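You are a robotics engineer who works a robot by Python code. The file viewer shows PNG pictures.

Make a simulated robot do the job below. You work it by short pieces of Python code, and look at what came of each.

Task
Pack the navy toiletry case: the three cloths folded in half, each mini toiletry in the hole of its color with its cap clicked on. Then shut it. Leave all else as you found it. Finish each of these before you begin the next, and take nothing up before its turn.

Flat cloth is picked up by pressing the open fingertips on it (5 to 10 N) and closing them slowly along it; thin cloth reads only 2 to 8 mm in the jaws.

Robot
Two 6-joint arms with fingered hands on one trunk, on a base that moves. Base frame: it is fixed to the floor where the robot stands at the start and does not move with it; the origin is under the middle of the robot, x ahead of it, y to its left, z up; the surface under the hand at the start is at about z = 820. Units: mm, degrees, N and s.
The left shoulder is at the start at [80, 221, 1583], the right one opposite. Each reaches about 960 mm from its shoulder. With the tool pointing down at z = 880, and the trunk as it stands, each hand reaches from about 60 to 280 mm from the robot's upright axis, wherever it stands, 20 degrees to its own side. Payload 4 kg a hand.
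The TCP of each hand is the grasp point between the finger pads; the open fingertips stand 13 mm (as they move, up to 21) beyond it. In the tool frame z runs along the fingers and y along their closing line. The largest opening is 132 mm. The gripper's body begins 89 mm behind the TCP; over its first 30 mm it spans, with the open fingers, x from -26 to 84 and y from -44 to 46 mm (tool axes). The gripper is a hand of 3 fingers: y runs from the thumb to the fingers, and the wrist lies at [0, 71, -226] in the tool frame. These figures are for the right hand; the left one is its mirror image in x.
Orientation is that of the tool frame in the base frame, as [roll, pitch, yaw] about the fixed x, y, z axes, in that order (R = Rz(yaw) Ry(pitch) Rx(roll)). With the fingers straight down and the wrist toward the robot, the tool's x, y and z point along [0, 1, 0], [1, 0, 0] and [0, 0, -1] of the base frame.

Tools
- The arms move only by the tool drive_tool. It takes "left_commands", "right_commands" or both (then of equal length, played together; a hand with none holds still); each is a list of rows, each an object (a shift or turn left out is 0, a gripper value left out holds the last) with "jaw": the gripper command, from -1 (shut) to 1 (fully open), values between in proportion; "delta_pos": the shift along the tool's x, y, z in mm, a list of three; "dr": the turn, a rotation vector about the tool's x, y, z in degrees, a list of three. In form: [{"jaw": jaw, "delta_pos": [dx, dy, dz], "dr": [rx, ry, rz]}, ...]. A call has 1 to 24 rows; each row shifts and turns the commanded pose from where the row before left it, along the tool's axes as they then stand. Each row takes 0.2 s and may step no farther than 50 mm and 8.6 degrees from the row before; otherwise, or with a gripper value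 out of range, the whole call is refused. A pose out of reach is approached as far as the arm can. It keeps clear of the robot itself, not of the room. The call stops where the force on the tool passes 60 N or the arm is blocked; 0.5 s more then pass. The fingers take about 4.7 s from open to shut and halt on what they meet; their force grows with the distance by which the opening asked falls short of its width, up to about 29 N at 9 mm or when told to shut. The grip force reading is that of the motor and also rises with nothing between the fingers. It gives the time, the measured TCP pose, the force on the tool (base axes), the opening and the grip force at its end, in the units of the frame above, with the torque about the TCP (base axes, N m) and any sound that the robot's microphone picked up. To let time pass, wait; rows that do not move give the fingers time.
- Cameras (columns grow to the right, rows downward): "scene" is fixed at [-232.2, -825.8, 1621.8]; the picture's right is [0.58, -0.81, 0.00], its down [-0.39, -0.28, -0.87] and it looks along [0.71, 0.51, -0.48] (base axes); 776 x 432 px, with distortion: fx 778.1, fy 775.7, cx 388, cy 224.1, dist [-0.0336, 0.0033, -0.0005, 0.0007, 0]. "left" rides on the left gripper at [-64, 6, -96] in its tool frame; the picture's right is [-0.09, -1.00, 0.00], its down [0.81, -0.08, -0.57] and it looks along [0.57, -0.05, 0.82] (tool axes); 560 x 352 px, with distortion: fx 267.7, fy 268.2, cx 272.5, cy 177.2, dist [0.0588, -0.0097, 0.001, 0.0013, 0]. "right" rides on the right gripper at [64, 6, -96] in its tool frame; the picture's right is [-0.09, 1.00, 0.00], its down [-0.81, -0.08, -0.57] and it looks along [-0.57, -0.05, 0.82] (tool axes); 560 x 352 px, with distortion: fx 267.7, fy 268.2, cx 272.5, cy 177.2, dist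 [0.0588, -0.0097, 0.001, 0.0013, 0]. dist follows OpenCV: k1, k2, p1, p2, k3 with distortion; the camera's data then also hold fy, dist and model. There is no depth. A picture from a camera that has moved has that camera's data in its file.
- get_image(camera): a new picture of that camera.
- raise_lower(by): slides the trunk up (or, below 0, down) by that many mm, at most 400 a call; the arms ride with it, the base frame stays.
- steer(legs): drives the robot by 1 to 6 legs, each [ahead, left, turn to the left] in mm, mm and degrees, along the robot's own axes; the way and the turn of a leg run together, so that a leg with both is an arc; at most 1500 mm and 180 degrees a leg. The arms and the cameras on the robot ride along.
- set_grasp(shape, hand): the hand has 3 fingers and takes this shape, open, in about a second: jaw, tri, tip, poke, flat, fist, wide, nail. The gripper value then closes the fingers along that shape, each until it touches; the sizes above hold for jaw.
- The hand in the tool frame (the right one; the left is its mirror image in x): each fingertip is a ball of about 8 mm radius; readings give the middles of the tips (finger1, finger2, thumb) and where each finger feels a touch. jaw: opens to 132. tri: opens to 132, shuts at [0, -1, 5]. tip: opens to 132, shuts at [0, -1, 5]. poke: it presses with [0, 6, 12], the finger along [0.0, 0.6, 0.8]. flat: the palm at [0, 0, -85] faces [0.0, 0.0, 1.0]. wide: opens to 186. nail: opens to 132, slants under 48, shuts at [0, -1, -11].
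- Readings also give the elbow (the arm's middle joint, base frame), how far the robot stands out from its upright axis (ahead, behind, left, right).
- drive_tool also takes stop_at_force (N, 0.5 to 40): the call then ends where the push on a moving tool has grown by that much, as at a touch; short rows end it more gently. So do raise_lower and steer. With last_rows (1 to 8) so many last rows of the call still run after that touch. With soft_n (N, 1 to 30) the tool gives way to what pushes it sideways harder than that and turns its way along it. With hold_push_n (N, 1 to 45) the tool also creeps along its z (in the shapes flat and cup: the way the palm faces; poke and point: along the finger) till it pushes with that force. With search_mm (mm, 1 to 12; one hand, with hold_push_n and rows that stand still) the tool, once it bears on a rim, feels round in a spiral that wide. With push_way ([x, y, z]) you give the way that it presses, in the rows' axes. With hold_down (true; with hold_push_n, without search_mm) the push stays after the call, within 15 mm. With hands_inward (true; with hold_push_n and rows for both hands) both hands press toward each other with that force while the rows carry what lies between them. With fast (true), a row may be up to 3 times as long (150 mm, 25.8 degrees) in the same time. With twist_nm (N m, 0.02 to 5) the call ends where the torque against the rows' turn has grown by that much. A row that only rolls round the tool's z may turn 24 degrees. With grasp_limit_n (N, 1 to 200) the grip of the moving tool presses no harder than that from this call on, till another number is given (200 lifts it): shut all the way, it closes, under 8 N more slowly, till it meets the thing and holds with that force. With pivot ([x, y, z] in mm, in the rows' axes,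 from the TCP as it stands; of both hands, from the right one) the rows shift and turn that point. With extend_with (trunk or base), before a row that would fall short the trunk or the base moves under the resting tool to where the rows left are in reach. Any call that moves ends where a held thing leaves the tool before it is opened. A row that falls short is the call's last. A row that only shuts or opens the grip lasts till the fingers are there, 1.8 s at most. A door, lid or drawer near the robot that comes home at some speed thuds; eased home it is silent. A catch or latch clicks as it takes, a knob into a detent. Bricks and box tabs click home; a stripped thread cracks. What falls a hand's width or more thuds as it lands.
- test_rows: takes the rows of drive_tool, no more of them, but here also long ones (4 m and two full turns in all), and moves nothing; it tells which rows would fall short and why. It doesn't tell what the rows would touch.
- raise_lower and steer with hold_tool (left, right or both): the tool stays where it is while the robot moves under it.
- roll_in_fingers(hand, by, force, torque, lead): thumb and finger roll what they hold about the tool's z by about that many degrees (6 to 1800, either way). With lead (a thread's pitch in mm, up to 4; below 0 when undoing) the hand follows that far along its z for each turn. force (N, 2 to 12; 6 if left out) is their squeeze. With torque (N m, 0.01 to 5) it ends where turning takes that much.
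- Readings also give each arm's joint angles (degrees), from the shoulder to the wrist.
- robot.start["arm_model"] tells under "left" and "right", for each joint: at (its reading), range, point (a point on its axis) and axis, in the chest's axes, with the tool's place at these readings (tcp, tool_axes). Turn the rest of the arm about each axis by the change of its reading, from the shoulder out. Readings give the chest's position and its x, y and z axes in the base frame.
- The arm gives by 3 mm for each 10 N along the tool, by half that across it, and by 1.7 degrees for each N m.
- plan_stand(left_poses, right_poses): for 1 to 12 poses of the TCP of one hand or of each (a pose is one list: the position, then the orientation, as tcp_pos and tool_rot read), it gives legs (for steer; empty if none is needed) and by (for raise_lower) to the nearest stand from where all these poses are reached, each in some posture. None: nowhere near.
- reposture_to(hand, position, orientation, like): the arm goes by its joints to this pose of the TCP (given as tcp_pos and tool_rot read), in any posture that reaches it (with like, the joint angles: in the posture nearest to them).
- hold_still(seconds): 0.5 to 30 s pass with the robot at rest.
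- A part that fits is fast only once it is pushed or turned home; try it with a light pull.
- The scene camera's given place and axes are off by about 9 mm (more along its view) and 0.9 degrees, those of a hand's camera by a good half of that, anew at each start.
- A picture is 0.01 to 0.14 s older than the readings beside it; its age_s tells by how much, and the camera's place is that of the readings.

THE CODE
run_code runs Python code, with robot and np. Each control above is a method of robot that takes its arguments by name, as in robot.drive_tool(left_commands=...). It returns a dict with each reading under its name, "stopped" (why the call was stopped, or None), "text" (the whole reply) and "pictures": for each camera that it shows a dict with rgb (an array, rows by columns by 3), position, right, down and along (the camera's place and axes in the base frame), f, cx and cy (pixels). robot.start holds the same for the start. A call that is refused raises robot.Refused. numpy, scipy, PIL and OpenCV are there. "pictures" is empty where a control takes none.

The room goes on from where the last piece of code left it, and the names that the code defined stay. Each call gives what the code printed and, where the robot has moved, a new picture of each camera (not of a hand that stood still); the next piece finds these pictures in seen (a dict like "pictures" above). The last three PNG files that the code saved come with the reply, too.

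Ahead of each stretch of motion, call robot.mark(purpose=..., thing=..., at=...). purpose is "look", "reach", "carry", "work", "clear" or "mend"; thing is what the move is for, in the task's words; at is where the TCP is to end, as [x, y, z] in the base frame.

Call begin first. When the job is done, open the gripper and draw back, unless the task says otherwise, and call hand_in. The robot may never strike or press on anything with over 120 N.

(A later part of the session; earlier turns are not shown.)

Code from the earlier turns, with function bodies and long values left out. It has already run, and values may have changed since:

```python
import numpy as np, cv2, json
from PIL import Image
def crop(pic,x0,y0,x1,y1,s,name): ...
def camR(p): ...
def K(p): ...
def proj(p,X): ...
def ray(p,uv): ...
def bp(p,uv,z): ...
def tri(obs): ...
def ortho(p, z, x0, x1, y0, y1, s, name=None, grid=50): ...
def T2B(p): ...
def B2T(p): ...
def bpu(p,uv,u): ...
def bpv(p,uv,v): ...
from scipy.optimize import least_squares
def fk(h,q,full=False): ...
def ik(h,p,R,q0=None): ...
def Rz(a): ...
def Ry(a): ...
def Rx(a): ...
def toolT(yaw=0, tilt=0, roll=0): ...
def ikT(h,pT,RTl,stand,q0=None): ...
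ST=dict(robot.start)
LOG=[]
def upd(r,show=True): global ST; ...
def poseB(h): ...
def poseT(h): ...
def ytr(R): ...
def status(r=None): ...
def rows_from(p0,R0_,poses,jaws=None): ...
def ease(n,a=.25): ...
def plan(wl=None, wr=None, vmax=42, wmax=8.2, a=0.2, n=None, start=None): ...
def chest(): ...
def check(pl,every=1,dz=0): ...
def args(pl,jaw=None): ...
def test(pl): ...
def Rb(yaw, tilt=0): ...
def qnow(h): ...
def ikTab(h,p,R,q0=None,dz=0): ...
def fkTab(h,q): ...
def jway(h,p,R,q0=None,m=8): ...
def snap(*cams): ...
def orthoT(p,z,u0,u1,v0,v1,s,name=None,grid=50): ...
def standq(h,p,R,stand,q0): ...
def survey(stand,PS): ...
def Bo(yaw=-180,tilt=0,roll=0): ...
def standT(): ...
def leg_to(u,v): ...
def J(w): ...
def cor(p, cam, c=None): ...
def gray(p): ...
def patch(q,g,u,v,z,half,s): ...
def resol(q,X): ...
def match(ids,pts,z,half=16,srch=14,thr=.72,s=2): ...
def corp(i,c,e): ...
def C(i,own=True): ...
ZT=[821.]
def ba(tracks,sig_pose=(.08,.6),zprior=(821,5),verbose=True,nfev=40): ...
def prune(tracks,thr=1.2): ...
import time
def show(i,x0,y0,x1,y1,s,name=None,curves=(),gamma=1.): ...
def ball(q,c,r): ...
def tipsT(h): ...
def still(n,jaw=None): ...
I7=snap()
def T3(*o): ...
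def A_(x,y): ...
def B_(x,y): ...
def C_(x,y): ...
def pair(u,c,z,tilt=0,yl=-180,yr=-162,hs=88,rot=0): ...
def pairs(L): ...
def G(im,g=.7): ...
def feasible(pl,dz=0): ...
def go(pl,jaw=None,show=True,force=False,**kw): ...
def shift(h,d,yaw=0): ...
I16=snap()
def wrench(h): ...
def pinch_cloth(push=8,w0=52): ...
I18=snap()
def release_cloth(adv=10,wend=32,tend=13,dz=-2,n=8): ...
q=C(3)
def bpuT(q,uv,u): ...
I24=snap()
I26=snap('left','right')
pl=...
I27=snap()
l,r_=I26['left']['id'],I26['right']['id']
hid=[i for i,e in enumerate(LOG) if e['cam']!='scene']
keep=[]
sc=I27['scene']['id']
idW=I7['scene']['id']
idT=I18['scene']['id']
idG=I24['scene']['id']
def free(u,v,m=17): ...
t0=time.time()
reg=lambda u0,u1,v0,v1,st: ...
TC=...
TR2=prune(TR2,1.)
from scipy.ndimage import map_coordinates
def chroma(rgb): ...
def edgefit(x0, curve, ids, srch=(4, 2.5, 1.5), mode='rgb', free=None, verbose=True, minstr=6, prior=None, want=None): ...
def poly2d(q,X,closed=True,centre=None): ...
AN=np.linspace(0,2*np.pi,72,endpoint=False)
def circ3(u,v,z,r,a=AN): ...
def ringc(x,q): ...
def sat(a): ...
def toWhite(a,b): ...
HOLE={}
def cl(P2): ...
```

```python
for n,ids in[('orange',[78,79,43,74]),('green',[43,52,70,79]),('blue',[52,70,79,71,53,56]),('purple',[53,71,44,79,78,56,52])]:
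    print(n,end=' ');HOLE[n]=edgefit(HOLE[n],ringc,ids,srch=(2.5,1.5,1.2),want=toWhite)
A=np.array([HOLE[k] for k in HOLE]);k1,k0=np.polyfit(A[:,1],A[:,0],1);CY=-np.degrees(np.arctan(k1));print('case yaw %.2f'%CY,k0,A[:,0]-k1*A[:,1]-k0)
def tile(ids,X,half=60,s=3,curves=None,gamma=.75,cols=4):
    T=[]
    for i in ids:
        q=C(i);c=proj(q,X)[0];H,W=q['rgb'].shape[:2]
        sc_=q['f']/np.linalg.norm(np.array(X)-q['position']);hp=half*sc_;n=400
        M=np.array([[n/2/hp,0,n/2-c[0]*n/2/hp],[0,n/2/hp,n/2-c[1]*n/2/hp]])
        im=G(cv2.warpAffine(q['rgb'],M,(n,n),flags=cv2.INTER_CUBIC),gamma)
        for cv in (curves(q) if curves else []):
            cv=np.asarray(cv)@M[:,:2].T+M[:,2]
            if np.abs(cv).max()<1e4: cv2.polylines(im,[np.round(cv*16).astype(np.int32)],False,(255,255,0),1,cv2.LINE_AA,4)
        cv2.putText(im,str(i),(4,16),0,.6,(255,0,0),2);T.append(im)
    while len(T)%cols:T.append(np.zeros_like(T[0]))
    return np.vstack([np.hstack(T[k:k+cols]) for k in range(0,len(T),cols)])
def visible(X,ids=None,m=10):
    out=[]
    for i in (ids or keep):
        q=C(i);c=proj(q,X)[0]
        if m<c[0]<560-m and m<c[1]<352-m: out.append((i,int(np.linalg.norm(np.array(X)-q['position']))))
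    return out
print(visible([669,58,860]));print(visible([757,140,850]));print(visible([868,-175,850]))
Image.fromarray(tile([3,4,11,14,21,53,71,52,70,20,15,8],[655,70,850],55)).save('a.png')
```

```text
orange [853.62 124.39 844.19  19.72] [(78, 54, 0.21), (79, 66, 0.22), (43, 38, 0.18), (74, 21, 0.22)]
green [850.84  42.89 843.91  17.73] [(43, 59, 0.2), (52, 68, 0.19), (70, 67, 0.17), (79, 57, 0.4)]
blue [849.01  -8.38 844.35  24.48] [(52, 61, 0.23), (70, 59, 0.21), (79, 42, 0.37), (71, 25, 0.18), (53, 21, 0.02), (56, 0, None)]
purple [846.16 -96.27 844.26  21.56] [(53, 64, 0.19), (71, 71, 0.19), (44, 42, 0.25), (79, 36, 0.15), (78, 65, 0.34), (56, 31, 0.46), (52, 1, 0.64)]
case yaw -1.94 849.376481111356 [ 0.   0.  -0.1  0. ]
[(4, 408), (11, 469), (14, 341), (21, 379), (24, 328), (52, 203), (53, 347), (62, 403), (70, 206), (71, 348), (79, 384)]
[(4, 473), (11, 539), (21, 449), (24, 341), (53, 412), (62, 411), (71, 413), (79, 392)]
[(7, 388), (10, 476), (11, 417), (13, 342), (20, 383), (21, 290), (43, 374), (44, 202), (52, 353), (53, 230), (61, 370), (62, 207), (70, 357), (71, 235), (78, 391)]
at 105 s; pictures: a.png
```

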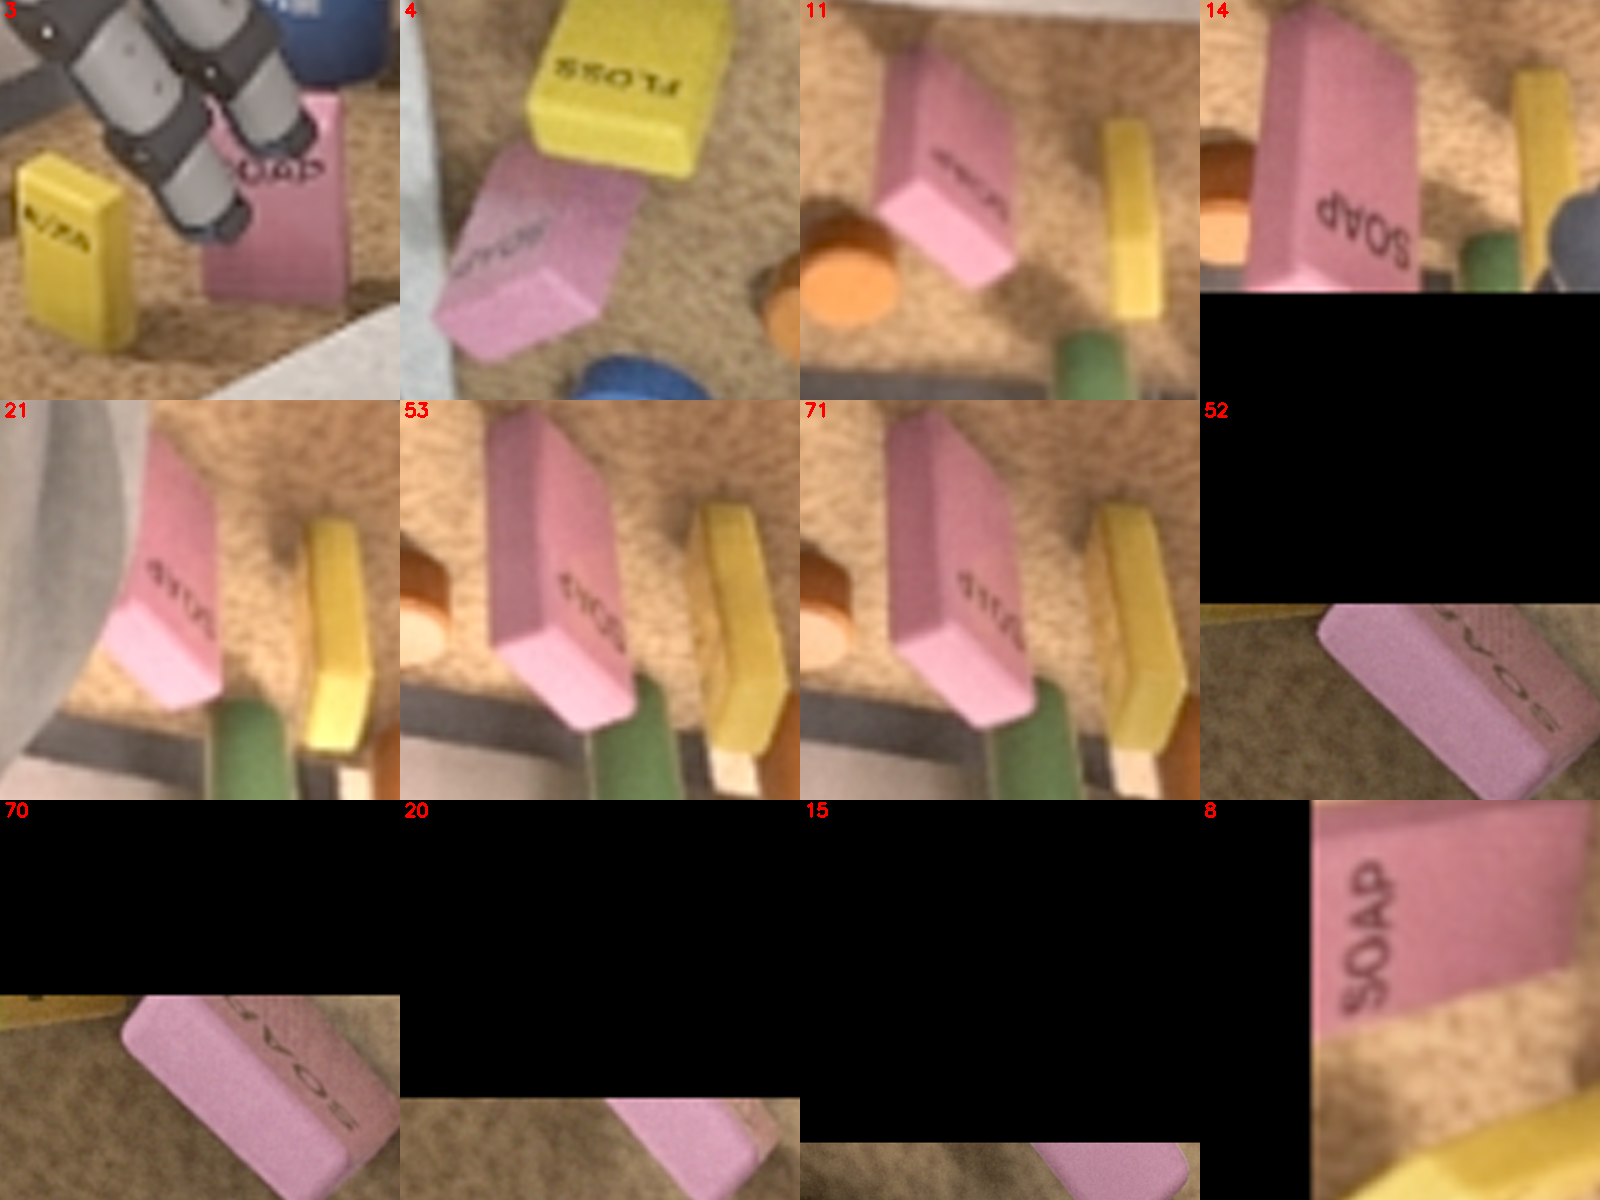

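```python
from scipy.spatial import ConvexHull
A120=np.linspace(0,2*np.pi,120,endpoint=False)
def hull2d(q,X):
    P2=proj(q,X)
    if P2.min()<-9e3: return np.full((120,2),-99.),np.c_[np.cos(A120),np.sin(A120)],np.zeros(120,bool)
    H=ConvexHull(P2);c=P2.mean(0);E=H.equations
    w,Vv=np.linalg.eigh(np.cov(P2.T));Sq=Vv@np.diag(np.sqrt(w))@Vv.T
    D=np.c_[np.cos(A120),np.sin(A120)]@Sq
    den=D@E[:,:2].T;t=np.where(den>1e-9,-(E[:,:2]@c+E[:,2])/np.maximum(den,1e-9),1e9);k=t.argmin(1)
    return c+D*t.min(1)[:,None],E[k,:2],np.ones(120,bool)
sph=np.array([[np.cos(a)*np.cos(b),np.sin(a)*np.cos(b),np.sin(b)] for a in np.linspace(0,2*np.pi,12,endpoint=False) for b in np.linspace(-1.57,1.57,7)])
def boxpts(L,W,H,rr=2.):
    c=np.array([[a*(L/2-rr),b*(W/2-rr),z] for a in(-1,1) for b in(-1,1) for z in(rr,H-rr)]);return (c[:,None]+rr*sph[None]).reshape(-1,3)
def boxc(x,q): return hull2d(q,boxpts(x[3],x[4],x[5])@Rz(x[2]).T+[x[0],x[1],820.3])
A48=np.linspace(0,2*np.pi,48,endpoint=False)
def revpts(prof): return np.vstack([circ3(0,0,z,r,A48) for r,z in prof])
def capprof(r,h): return [(r,0),(r,h-1.2),(r-1.2,h)]
def capc(x,q): return hull2d(q,revpts(capprof(x[2],x[3]))+[x[0],x[1],820.3])
def botprof(r,hb): return [(r-1.5,0),(r,1.5),(r,hb-2),(r-2,hb)]
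def botc(x,q): return hull2d(q,revpts(botprof(x[2],x[3]))+[x[0],x[1],820.3])
COL=dict(pink=(205,125,160),yellow=(205,180,50),orange=(215,120,50),green=(70,140,75),blue=(50,85,160),purple=(105,55,135))
def hue_want(name):
    c=np.array(COL[name],float);c=c/c.sum()-1/3;c/=np.linalg.norm(c);k=np.array([170,125,80.]);k=k/k.sum()-1/3
    def like(a):
        x=(a+8)/(a+8).sum(-1,keepdims=True)-1/3;n=np.linalg.norm(x,axis=-1)+1e-6
        return (x@c)/n*np.clip(n/.04,0,1)
    return lambda a,b:np.clip((like(a)-like(b))*(8 if name in('orange','yellow') else 3),0.05,1)*(like(a)>.6)
FIT={}
FIT['soap']=edgefit([669,58,134,40,15,58],boxc,[4,11,53,71,52,70,8,14,sc],srch=(6,4,2.5,1.5),want=hue_want('pink'))
FIT['floss']=edgefit([618,78,90,32,11,48],boxc,[4,11,53,71,21,8,3],srch=(6,4,2.5,1.5),want=hue_want('yellow'))
Image.fromarray(tile([3,4,11,21,53,71,70,8],[655,70,850],60,curves=lambda q:[cl(boxc(FIT[k],q)[0]) for k in('soap','floss')])).save('a.png')
for n,x0,ids in[('bluecap',[763,72,19,17],[3,4,11,21,14,24,23,70,52,78,79]),('orangecap',[696,121,14,16],[4,11,53,71]),('greencap',[815,-212,12,16],[3,7,10,11,13,14,46,47,61,62,52,70]),('purplecap',[925,-185,16,16],[3,7,10,11,62,43,78])]:
    print(n,end=' ');FIT[n]=edgefit(x0,capc,ids,srch=(6,4,2.5,1.5),want=hue_want(n[:-3]))
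Image.fromarray(np.vstack([tile(ids,[*FIT[n][:2],828],32,curves=lambda q:[cl(capc(FIT[n],q)[0])]) for n,ids in[('bluecap',[4,11,70,78]),('orangecap',[4,11,53,71]),('greencap',[3,7,46,62]),('purplecap',[3,7,11,62])]])).save('b.png')
```

```text
[669.98  56.91 134.4   39.98  16.5   60.  ] [(4, 78, 0.3), (11, 114, 0.1), (53, 114, 0.3), (71, 116, 0.3), (52, 74, 0.1), (70, 80, 0.3), (8, 63, 0.3), (14, 68, 0.49), (77, 31, 0.5)]
[618.26  78.32  97.24  32.14  14.3   49.58] [(4, 101, 0.29), (11, 115, 0.29), (53, 77, 0.29), (71, 84, 0.29), (21, 89, 0.31), (8, 94, 0.31), (3, 108, 0.29)]
bluecap [764.32  71.23  20.29  16.31] [(3, 120, 0.1), (4, 120, 0.28), (11, 116, 0.31), (21, 69, 0.28), (14, 100, 0.51), (24, 86, 0.28), (23, 88, 0.32), (70, 73, 0.28), (52, 72, 0.28), (78, 91, 0.37), (79, 95, 0.28)]
orangecap [698.07 117.32  14.64  19.02] [(4, 0, None), (11, 11, 0.28), (53, 32, 0.1), (71, 6, 0.39)]
greencap [ 819.53 -216.62   13.2    16.76] [(3, 114, 0.33), (7, 117, 0.26), (10, 120, 0.27), (11, 74, 0.29), (13, 118, 0.29), (14, 52, 0.4), (46, 67, 0.57), (47, 91, 0.33), (61, 119, 0.42), (62, 0, None), (52, 113, 0.3), (70, 120, 0.29)]
purplecap [ 918.4  -180.65   19.33   20.98] [(3, 25, 0.22), (7, 18, 0.46), (10, 6, 1.04), (11, 53, 0.21), (62, 0, None), (43, 0, None), (78, 1, 0.99)]
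at 105 s; pictures: a.png, b.png
```

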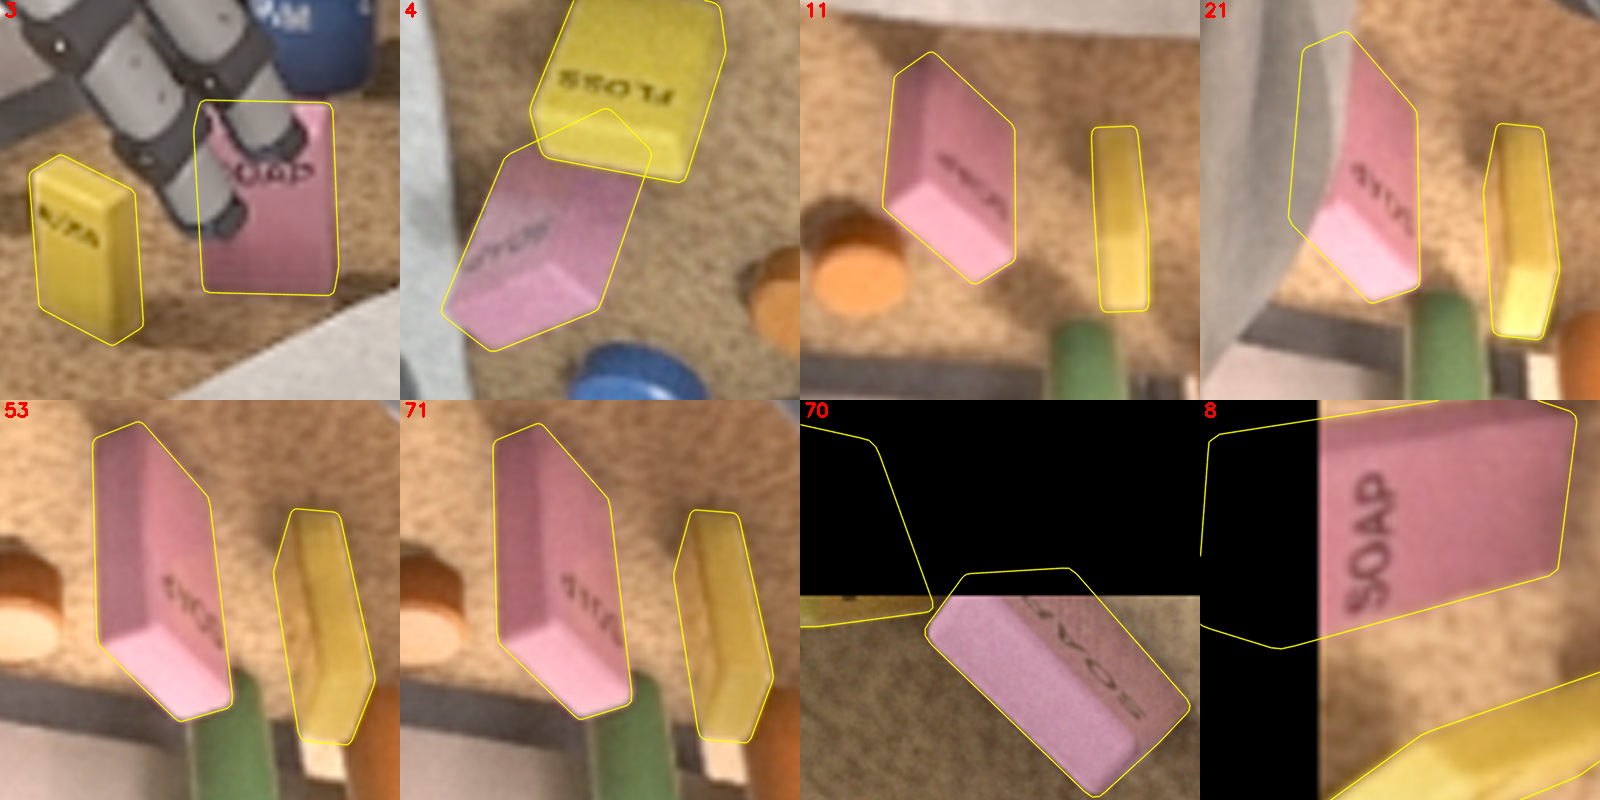

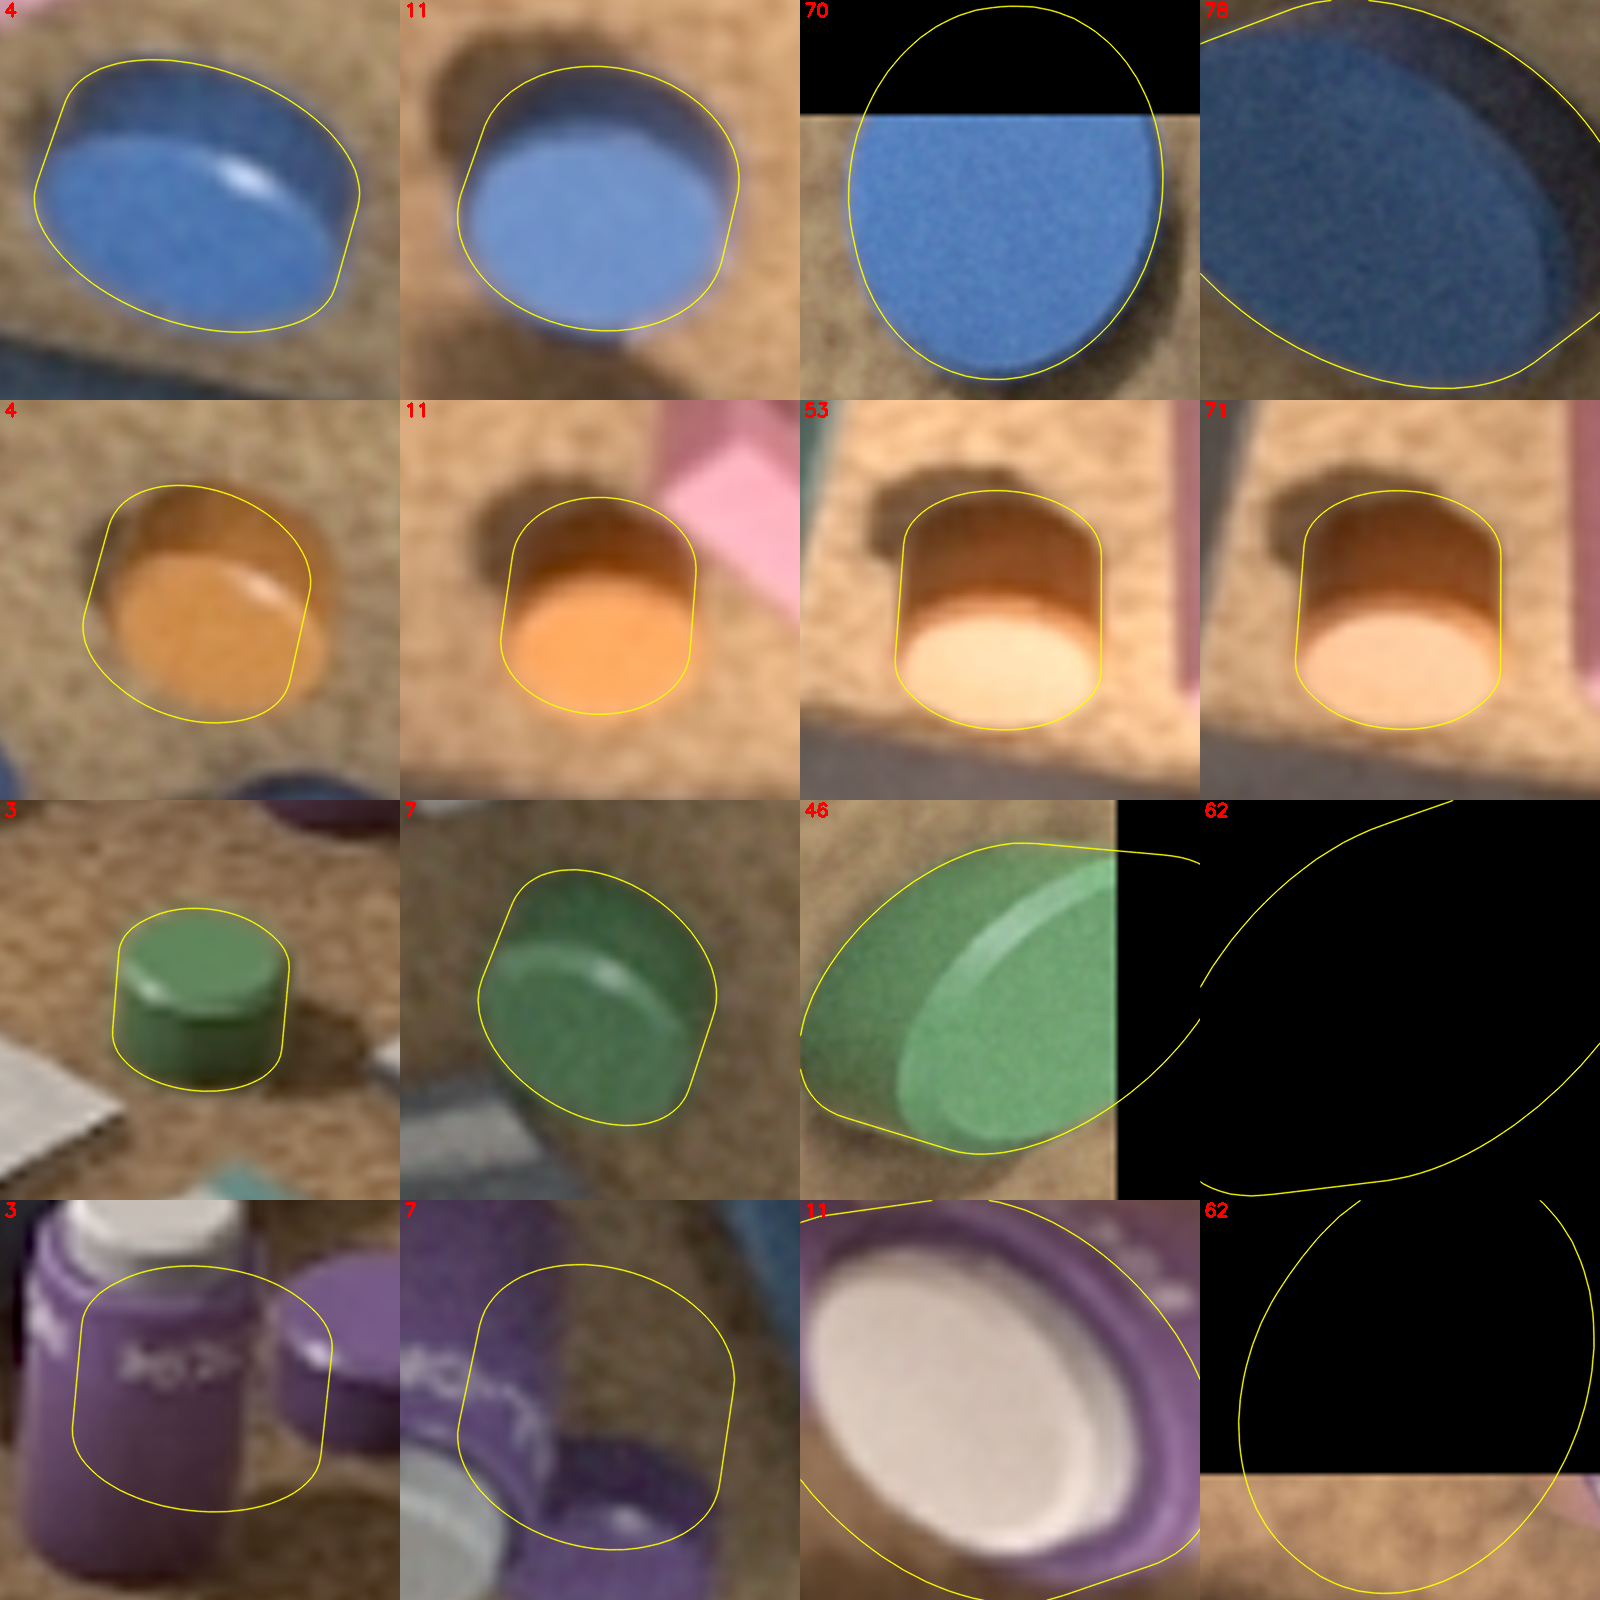

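```python
HOLE['pink']=np.array([k0+k1*82.65,82.65,844.2]);HOLE['yellow']=np.array([k0-k1*53.8,-53.8,844.2])
pt=T3((3,(529.7,283.8)),(7,(202.5,119)),(11,(76,37)));pc=T3((3,(550,293)),(7,(224,122)),(11,(43,23)))
def soft(name):
    w=hue_want(name);return lambda a,b:np.clip(w(a,b)*4,0.02,1)
FIT['purplecap']=edgefit([pc[0],pc[1],17,16],capc,[3,7,10,11,62,43,78],srch=(4,2.5,1.5),want=soft('purple'))
FIT['orangecap']=edgefit([697,121.5,14.6,16.5],capc,[4,11,53,71],srch=(2,1.5,1.2),free=[0,1,2])
def neck_c(x,q): return hull2d(q,revpts([(x[2],x[3]-9),(x[2],x[3]-1),(x[2]-1,x[3])])+[x[0],x[1],820.3])
def isWhite(a,b): return np.clip((.25-sat(a))*10,0,1)*np.clip((sat(b)-sat(a))*5,0.02,1)
for n,x0,ids in[('purple',[pt[0],pt[1],12.5,pt[2]-820.3],[3,7,11,62,43,78,53,21]),('blue',[757,140,15,50.5],[3,4,11,79,21,24]),('green',[619.5,157.6,8.5,66],[2,3,4,21,53]),('orange',[566.7,156,10.5,66],[2,3,4,21,53])]:
    print(n,'neck',end=' ');FIT[n+'neck']=x=edgefit(x0,neck_c,ids,srch=(4,2.5,1.5),want=isWhite)
    print(n,'body',end=' ');FIT[n]=edgefit([x[0],x[1],x[2]+3.5,x[3]-10],botc,ids,srch=(4,2.5,1.5),want=soft(n) if n!='orange' else None)
Image.fromarray(np.vstack([tile(ids,[*FIT[n][:2],855],45,curves=lambda q:[cl(botc(FIT[n],q)[0]),cl(neck_c(FIT[n+'neck'],q)[0])]+([cl(capc(FIT[n+'cap'],q)[0])] if n=='purple' else [])) for n,ids in[('purple',[3,7,11,78]),('blue',[3,4,11,79]),('green',[2,3,4,21]),('orange',[2,3,4,21])]])).save('b.png')
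```

```text
[ 889.  -189.   879.5] [1.3 0.7 1. ]
[ 950.7 -191.4  832.5] [1.5 1.7 1. ]
[ 948.26 -192.61   16.97   17.25] [(3, 93, 0.32), (7, 108, 0.26), (10, 119, 0.12), (11, 79, 0.28), (62, 0, None), (43, 77, 0.29), (78, 82, 0.13)]
[697.11 120.67  15.33  16.5 ] [(4, 102, 0.21), (11, 97, 0.21), (53, 103, 0.21), (71, 95, 0.21)]
purple neck [ 889.27 -189.36   12.93   62.95] [(3, 110, 0.12), (7, 101, 0.3), (11, 112, 0.29), (62, 15, 0.34), (43, 72, 0.29), (78, 99, 0.3), (53, 49, 0.3), (21, 78, 0.27)]
purple body [ 889.66 -188.62   16.26   56.78] [(3, 48, 0.69), (7, 67, 0.36), (11, 31, 0.64), (62, 23, 0.2), (43, 40, 0.53), (78, 40, 0.42), (53, 12, 0.39), (21, 15, 0.44)]
blue neck [757.68 139.78  15.93  50.48] [(3, 117, 0.3), (4, 118, 0.11), (11, 113, 0.11), (79, 118, 0.29), (21, 51, 0.12), (24, 40, 0.11)]
blue body [757.74 140.55  19.45  42.69] [(3, 72, 0.32), (4, 82, 0.3), (11, 48, 0.53), (79, 51, 0.44), (21, 13, 1.11), (24, 39, 0.42)]
green neck [619.92 157.65   8.63  66.  ] [(2, 93, 0.28), (3, 58, 0.21), (4, 120, 0.34), (21, 30, 0.08), (53, 0, None)]
green body [620.49 158.74  12.14  57.66] [(2, 41, 0.41), (3, 84, 0.37), (4, 36, 0.83), (21, 44, 0.74), (53, 16, 0.79)]
orange neck [567.67 156.29  10.41  66.98] [(2, 118, 0.48), (3, 70, 0.7), (4, 120, 0.52), (21, 70, 0.49), (53, 0, None)]
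orange body [568.05 156.38  15.1   52.53] [(2, 96, 0.36), (3, 103, 0.34), (4, 91, 0.52), (21, 95, 0.45), (53, 55, 0.47)]
at 105 s; pictures: b.png
```

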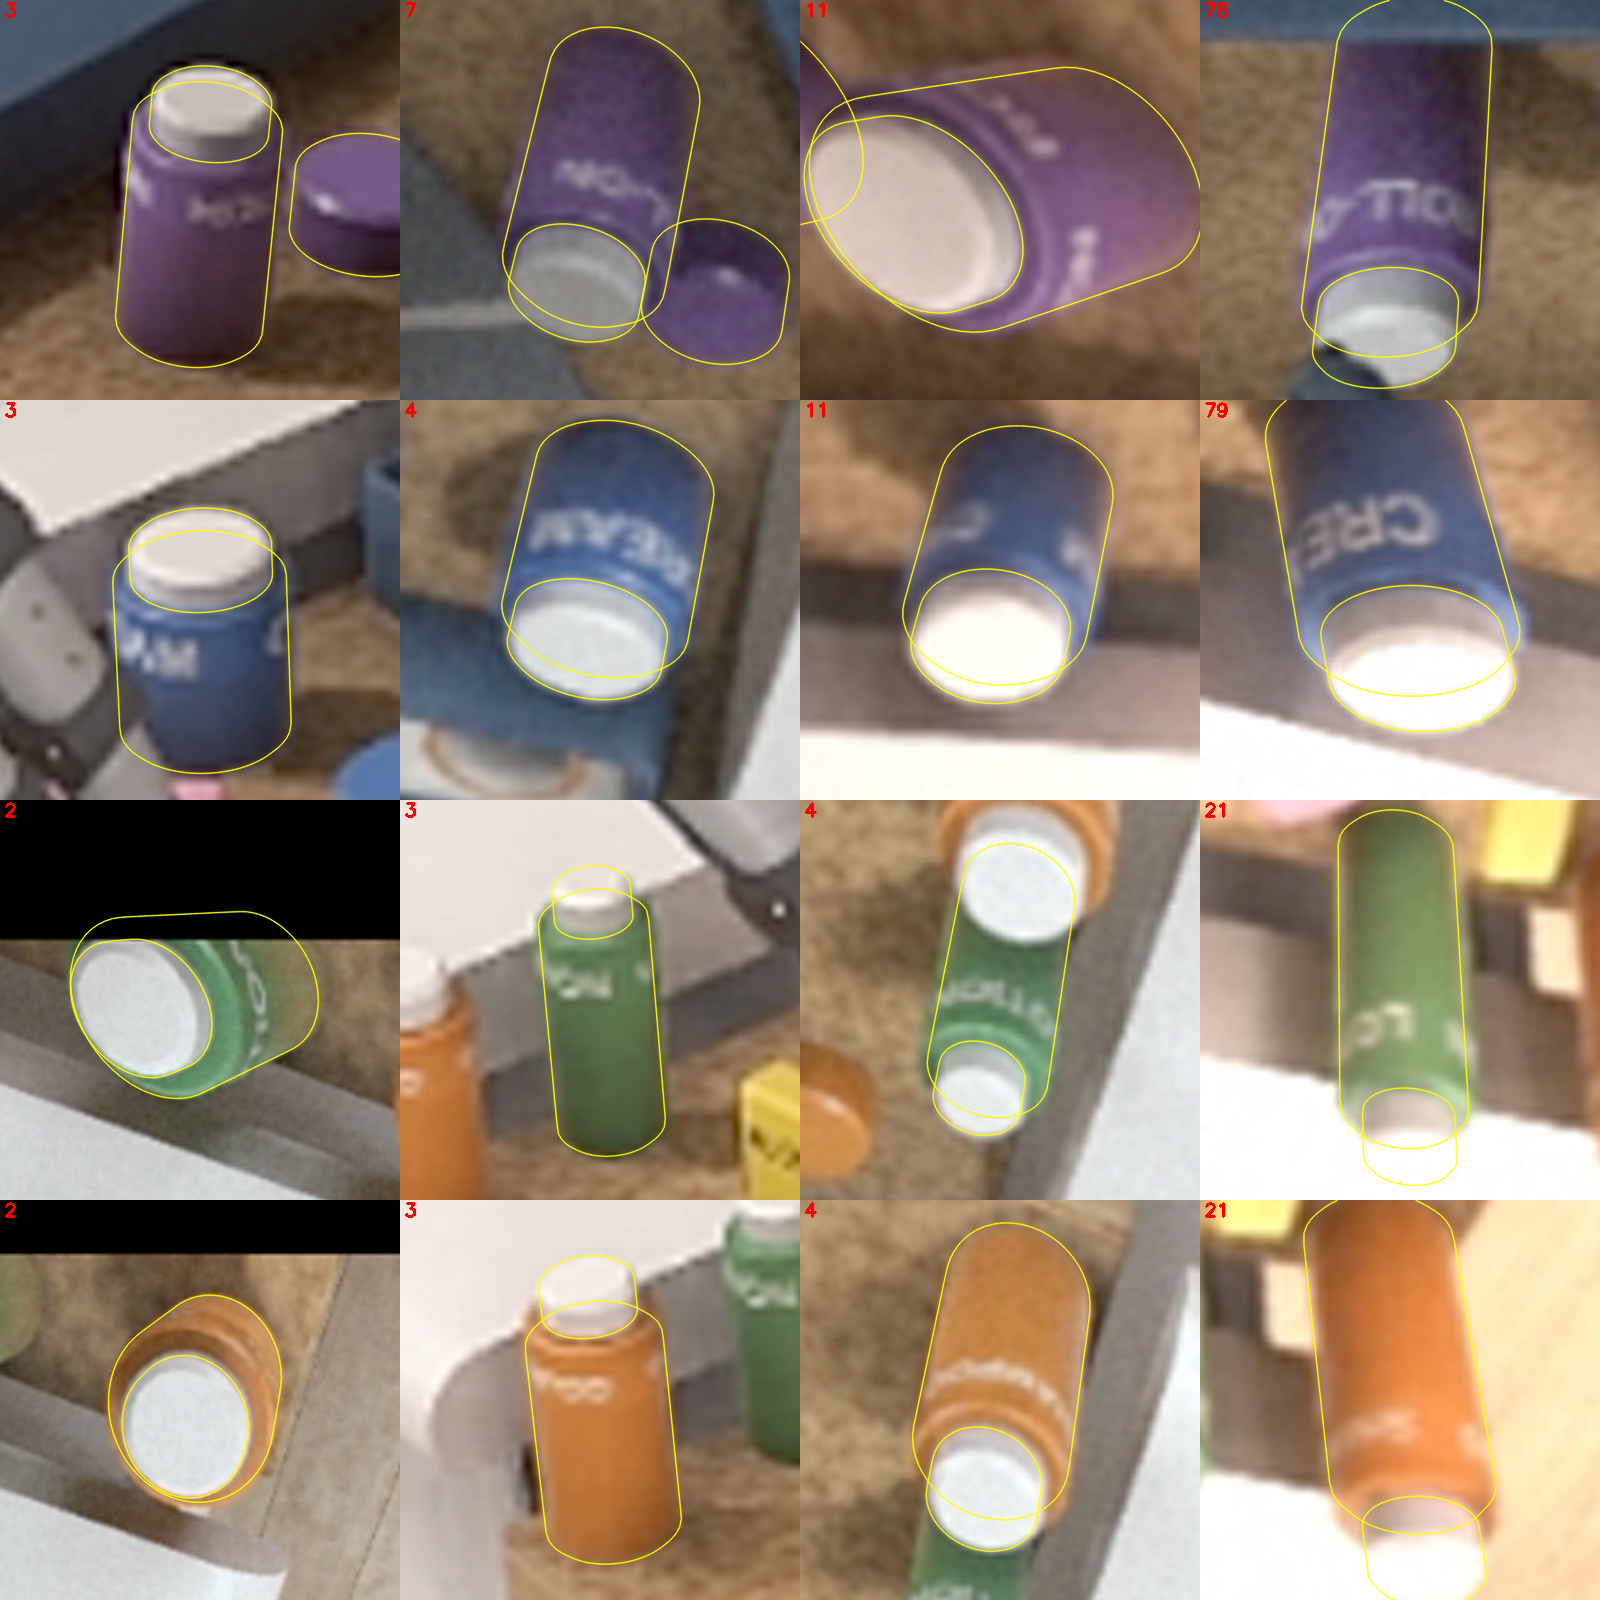

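```python
robot.mark(purpose="reach",thing="soap",at=list(T2B([670,57,918])))
pl=plan([([780,75,950],Bo(-155,1)),([670,57,918],Bo(-135.6))],[([900,-160,952],Bo(-160,2)),([889.4,-189.2,935],Bo(-162))],vmax=40)
r=go(pl,dict(left=J(32),right=J(50)))
I28=snap();l=I28['left']['id'];r_=I28['right']['id']
x=edgefit(FIT['soap'],boxc,[l],srch=(3,2,1.5),want=soft('pink'),free=[0,1,2])
x=edgefit(FIT['floss'],boxc,[l],srch=(3,2,1.5),want=soft('yellow'),free=[0,1,2])
q=C(l)
show(l,0,0,560,352,3,'a.png',[cl(boxc(FIT[k],q)[0]) for k in('soap','floss')]+[ball(q,c,8) for c in tipsT('left')]+[cl(botc(FIT[k],q)[0]) for k in('blue','green','orange')]+[cl(capc(FIT[k],q)[0]) for k in('bluecap','orangecap')],.7);print(ST['left_fingertips'])
Image.fromarray(tile([3,7,10,11,21,53,79,r_],[815,-130,850],30)).save('b.png')
```

```text
left 7 rows, err 21.8 margins [ 80.  62.  14. 117.   0.  11.] step 10 low elbow [414. 238. 946.] end q [ -27.   -4.  133.  -47. -115. -116.]
  right 7 rows, err 0.0 margins [ 82.  85.  65. 150.  35.   8.] step 2 low elbow [ 501. -187. 1040.] end q [-16.  35.  81.  14. -79. 160.]
Traceback (most recent call last):
  File "code49", line 4, in <module>
    r=go(pl,dict(left=J(32),right=J(50)))
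  File "code28", line 15, in go
    assert feasible(pl) or force,'not feasible'
           ^^^^^^^^^^^^^^^^^^^^^
AssertionError: not feasible
at 105 s; pictures: none, as the robot has not moved
```

```python
def qseed(h,yaw): return [-20,10,100,-40,-90,yaw+40] if h=='left' else [-20,30,80,30,-70,-yaw-20]
PS=[('soap','left',[670,57,874],-135.6),('soapUp','left',[670,57,950],-135.6),('soapH','left',[852,83,877],-92),('soapHup','left',[852,83,930],-92),
('floss','left',[618,78,865],-173),('flossUp','left',[618,78,950],-173),('flossH','left',[848,-54,868],-92),
('orange','left',[568,156,875],-180),('orangeUp','left',[575,150,960],-180),('orange','left',[568,156,875],-145),('orangeUp','left',[575,150,960],-145),('orange','left',[568,156,875],-215),('orangeUp','left',[575,150,960],-215),
('green','left',[620,158,875],-180),('greenUp','left',[620,158,960],-180),('orH','left',[854,124,900],-180),
('orangeR','right',[568,156,875],-110),('orangeRup','right',[568,156,960],-110),('orHR','right',[854,124,877],-140),
('pcap','right',[948,-193,834],-170),('pcap','right',[948,-193,834],-130),('pbot','right',[889,-189,870],-165)]
for dz in(70,130,190):
    print('zc',chest()[0][2]+dz)
    for n,h,p,y in PS:
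        q,e=ikTab(h,p,Bo(y),qseed(h,y),dz);c,Rc=chest();print('  %-9s %-5s %5.0f'%(n,h,y),q.round(),'err %.0f'%e,B2T(Rc@fk(h,q,True)[2][2]+c+[0,0,dz]).round())
```

```text
zc 1392.8
  soap      left   -136 [ -28.   -8.  118.  -42. -107. -102.] err 0 [ 397.  256. 1016.]
  soapUp    left   -136 [ -28.   -5.  128.  -45. -115. -111.] err 6 [ 412.  240. 1016.]
  soapH     left    -92 [  -7.   18.   87.  -41. -115.  -80.] err 11 [ 542.  175. 1048.]
  soapHup   left    -92 [  -7.   17.   96.  -43. -115.  -87.] err 34 [ 537.  178. 1045.]
  floss     left   -173 [ -31.  -23.  129.  -33.  -83. -125.] err 0 [ 336.  334. 1033.]
  flossUp   left   -173 [ -31.  -19.  141.  -34.  -97. -134.] err 0 [ 354.  311. 1025.]
  flossH    left    -92 [ -19.   31.   64.  -35. -115.  -64.] err 15 [ 582.  100. 1092.]
  orange    left   -180 [ -24.  -41.  140.  -29.  -71. -133.] err 0 [ 253.  398. 1084.]
  orangeUp  left   -180 [ -27.  -31.  147.  -30.  -90. -140.] err 27 [ 299.  362. 1051.]
  orange    left   -145 [ -31.  -34.  137.  -40.  -98. -101.] err 0 [ 298.  383. 1059.]
  orangeUp  left   -145 [ -31.  -26.  147.  -44. -112. -114.] err 6 [ 325.  348. 1039.]
  orange    left   -215 [ -19.  -44.  141.   -9.  -56. -172.] err 19 [ 225.  394. 1098.]
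  orangeUp  left   -215 [ -21.  -35.  147.  -10.  -76. -172.] err 43 [ 270.  365. 1062.]
  green     left   -180 [ -11.  -33.  137.  -21.  -69. -147.] err 0 [ 258.  337. 1059.]
  greenUp   left   -180 [ -12.  -27.  147.  -21.  -86. -153.] err 11 [ 292.  318. 1041.]
  orH       left   -180 [   3.    4.  109.  -12.  -76. -163.] err 0 [ 471.  225. 1022.]
  orangeR   right  -110 [-62.   3. 107.  19. -74. 152.] err 0 [ 294. -133. 1020.]
  orangeRup right  -110 [-62.   7. 117.  18. -88. 157.] err 0 [ 316. -113. 1026.]
  orHR      right  -140 [-45.  37.  57.  12. -56. 161.] err 0 [ 487.  -63. 1117.]
  pcap      right  -170 [-17.  46.  33.  13. -41. 160.] err 0 [ 550. -186. 1162.]
  pcap      right  -130 [-14.  57.  12.  43. -51. 101.] err 10 [ 586. -208. 1220.]
  pbot      right  -165 [-17.  31.  66.  14. -59. 158.] err 0 [ 477. -184. 1091.]
zc 1452.8
  soap      left   -136 [-28. -10. 110. -41. -99. -95.] err 0 [ 391.  264. 1076.]
  soapUp    left   -136 [ -28.   -7.  121.  -43. -109. -104.] err 0 [ 400.  253. 1076.]
  soapH     left    -92 [  -7.   19.   77.  -38. -110.  -73.] err 0 [ 545.  173. 1109.]
  soapHup   left    -92 [  -7.   18.   85.  -40. -115.  -79.] err 8 [ 544.  174. 1109.]
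  floss     left   -173 [ -31.  -24.  120.  -35.  -75. -119.] err 0 [ 333.  338. 1095.]
  flossUp   left   -173 [ -31.  -23.  133.  -33.  -87. -127.] err 0 [ 339.  330. 1092.]
  flossH    left    -92 [ -20.   33.   53.  -33. -110.  -56.] err 0 [ 587.   93. 1159.]
  orange    left   -180 [ -24.  -41.  130.  -31.  -62. -127.] err 0 [ 254.  396. 1143.]
  orangeUp  left   -180 [ -24.  -39.  143.  -28.  -75. -136.] err 0 [ 261.  388. 1136.]
  orange    left   -145 [-31. -34. 127. -40. -90. -95.] err 0 [ 296.  385. 1120.]
  orangeUp  left   -145 [ -31.  -31.  140.  -41. -102. -105.] err 0 [ 306.  371. 1112.]
  orange    left   -215 [ -18.  -43.  131.   -8.  -47. -172.] err 17 [ 226.  387. 1154.]
  orangeUp  left   -215 [ -19.  -42.  144.   -9.  -62. -172.] err 20 [ 234.  389. 1150.]
  green     left   -180 [ -11.  -34.  127.  -23.  -60. -143.] err 0 [ 256.  337. 1120.]
  greenUp   left   -180 [ -11.  -33.  141.  -21.  -73. -149.] err 0 [ 262.  334. 1116.]
  orH       left   -180 [   3.    2.  102.  -13.  -66. -161.] err 0 [ 459.  229. 1080.]
  orangeR   right  -110 [-62.   1.  99.  20. -65. 149.] err 0 [ 287. -139. 1079.]
  orangeRup right  -110 [-62.   4. 111.  18. -78. 154.] err 0 [ 299. -128. 1081.]
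  orHR      right  -140 [-45.  39.  43.  14. -44. 157.] err 0 [ 496.  -59. 1186.]
  pcap      right  -170 [-17.  51.  12.  21. -23. 150.] err 15 [ 570. -187. 1249.]
  pcap      right  -130 [-14.  52.  12.  47. -44.  94.] err 32 [ 570. -204. 1252.]
  pbot      right  -165 [-17.  32.  55.  16. -49. 155.] err 0 [ 482. -184. 1155.]
zc 1512.8
  soap      left   -136 [-28.  -9. 100. -40. -92. -88.] err 0 [ 391.  263. 1136.]
  soapUp    left   -136 [ -28.   -9.  112.  -41. -101.  -96.] err 0 [ 392.  262. 1136.]
  soapH     left    -92 [  -7.   20.   65.  -36. -102.  -66.] err 0 [ 551.  169. 1173.]
  soapHup   left    -92 [  -7.   19.   75.  -38. -109.  -72.] err 0 [ 545.  173. 1170.]
  floss     left   -173 [ -31.  -23.  109.  -37.  -67. -113.] err 0 [ 336.  334. 1153.]
  flossUp   left   -173 [ -31.  -24.  124.  -34.  -78. -121.] err 0 [ 333.  338. 1155.]
  flossH    left    -92 [-20.  39.  32. -31. -97. -48.] err 0 [ 609.   75. 1244.]
  orange    left   -180 [ -24.  -39.  119.  -34.  -55. -122.] err 0 [ 262.  388. 1195.]
  orangeUp  left   -180 [ -24.  -39.  133.  -29.  -66. -130.] err 0 [ 259.  391. 1198.]
  orange    left   -145 [-31. -33. 116. -40. -83. -89.] err 0 [ 301.  378. 1176.]
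  orangeUp  left   -145 [-31. -32. 130. -40. -94. -98.] err 0 [ 301.  377. 1176.]
  orange    left   -215 [ -17.  -41.  119.   -9.  -39. -172.] err 16 [ 234.  376. 1204.]
  orangeUp  left   -215 [ -18.  -42.  134.   -8.  -52. -172.] err 18 [ 232.  385. 1210.]
  green     left   -180 [ -11.  -32.  116.  -26.  -51. -138.] err 0 [ 263.  333. 1176.]
  greenUp   left   -180 [ -11.  -34.  131.  -22.  -63. -145.] err 0 [ 256.  338. 1180.]
  orH       left   -180 [   3.    2.   92.  -14.  -56. -158.] err 0 [ 456.  229. 1139.]
  orangeR   right  -110 [-62.   1.  89.  22. -55. 145.] err 0 [ 288. -138. 1139.]
  orangeRup right  -110 [-62.   2. 103.  19. -69. 150.] err 0 [ 289. -137. 1139.]
  orHR      right  -140 [-45.  50.  12.  25. -24. 145.] err 5 [ 536.  -40. 1299.]
  pcap      right  -170 [-17.  47.  12.  31. -15. 140.] err 44 [ 552. -185. 1284.]
  pcap      right  -130 [-14.  47.  12.  53. -37.  86.] err 59 [ 554. -200. 1288.]
  pbot      right  -165 [-17.  37.  36.  21. -36. 148.] err 0 [ 507. -186. 1235.]
at 105 s; pictures: none, as the robot has not moved
```

```python
robot.mark(purpose="reach",thing="soap",at=list(T2B([670,57,918])))
r=upd(robot.raise_lower(by=165,hold_tool='both'));print(chest()[0])
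pl=plan([([780,75,950],Bo(-155,1)),([670,57,918],Bo(-135.6))],[([900,-160,950],Bo(-160,2)),([889.4,-189.2,935],Bo(-162))],vmax=40)
r=go(pl,dict(left=J(32),right=J(50)))
I28=snap();l=I28['left']['id'];r_=I28['right']['id']
x=edgefit(FIT['soap'],boxc,[l],srch=(3,2,1.5),want=soft('pink'),free=[0,1,2])
x=edgefit(FIT['floss'],boxc,[l],srch=(3,2,1.5),want=soft('yellow'),free=[0,1,2])
q=C(l)
show(l,0,0,560,352,3,'a.png',[cl(boxc(FIT[k],q)[0]) for k in('soap','floss')]+[ball(q,c,8) for c in tipsT('left')]+[cl(botc(FIT[k],q)[0]) for k in('blue','green','orange')]+[cl(capc(FIT[k],q)[0]) for k in('bluecap','orangecap')],.7);print(ST['left_fingertips'])
Image.fromarray(tile([3,7,10,11,21,53,79,r_],[815,-130,850],30)).save('b.png')
```

```text
t 107.8 stopped: None
  left T [925.1  93.3 948.4] ytr [179.8  -4.1   0. ] F [-0.5  0.2  0. ] w 50.5 g 0.0 q [   1.2   11.4   92.1  -15.   -61.7 -158.9]
  right T [925.1 -86.9 947.9] ytr [-159.7   -4.     1.7] F [-0.5  0.9 -0.6] w 49.8 g 0.1 q [-26.3  34.9  56.3  11.6 -48.2 160.8]
[ 267.4    4.7 1486.8]
  left 7 rows, err 0.0 margins [ 79.  57.  35. 123.  14.  19.] step 11 low elbow [ 408.  244. 1110.] end q [ -28.   -9.  111.  -41. -101.  -96.]
  right 7 rows, err 0.0 margins [ 82.  89.  55. 147.  59.  13.] step 3 low elbow [ 480. -184. 1186.] end q [-16.  31.  61.  17. -55. 153.]
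t 109.8 stopped: None
  left T [670.5  56.4 918.3] ytr [-135.4   -0.3    0.3] F [-0.2 -0.1  0.3] w 32.3 g 0.0 q [ -28.1  -10.1  112.   -41.1 -100.7  -95.2]
  right T [ 889.8 -189.7  935.9] ytr [-162.2   -0.2   -0.1] F [0.3 0.6 0.4] w 49.8 g 0.1 q [-16.3  30.6  62.3  17.  -55.9 153.2]
[669.65  56.97 133.98  39.98  16.5   60.  ] [(81, 94, 0.33)]
[618.15  78.5   97.41  32.14  14.3   49.58] [(81, 64, 0.1)]
[[-11.6, 24.1, 5.3], [11.8, 24.1, 5.1], [0.1, -24.4, 4.4]]
at 110 s; pictures: scene, right, left, a.png, b.png
```

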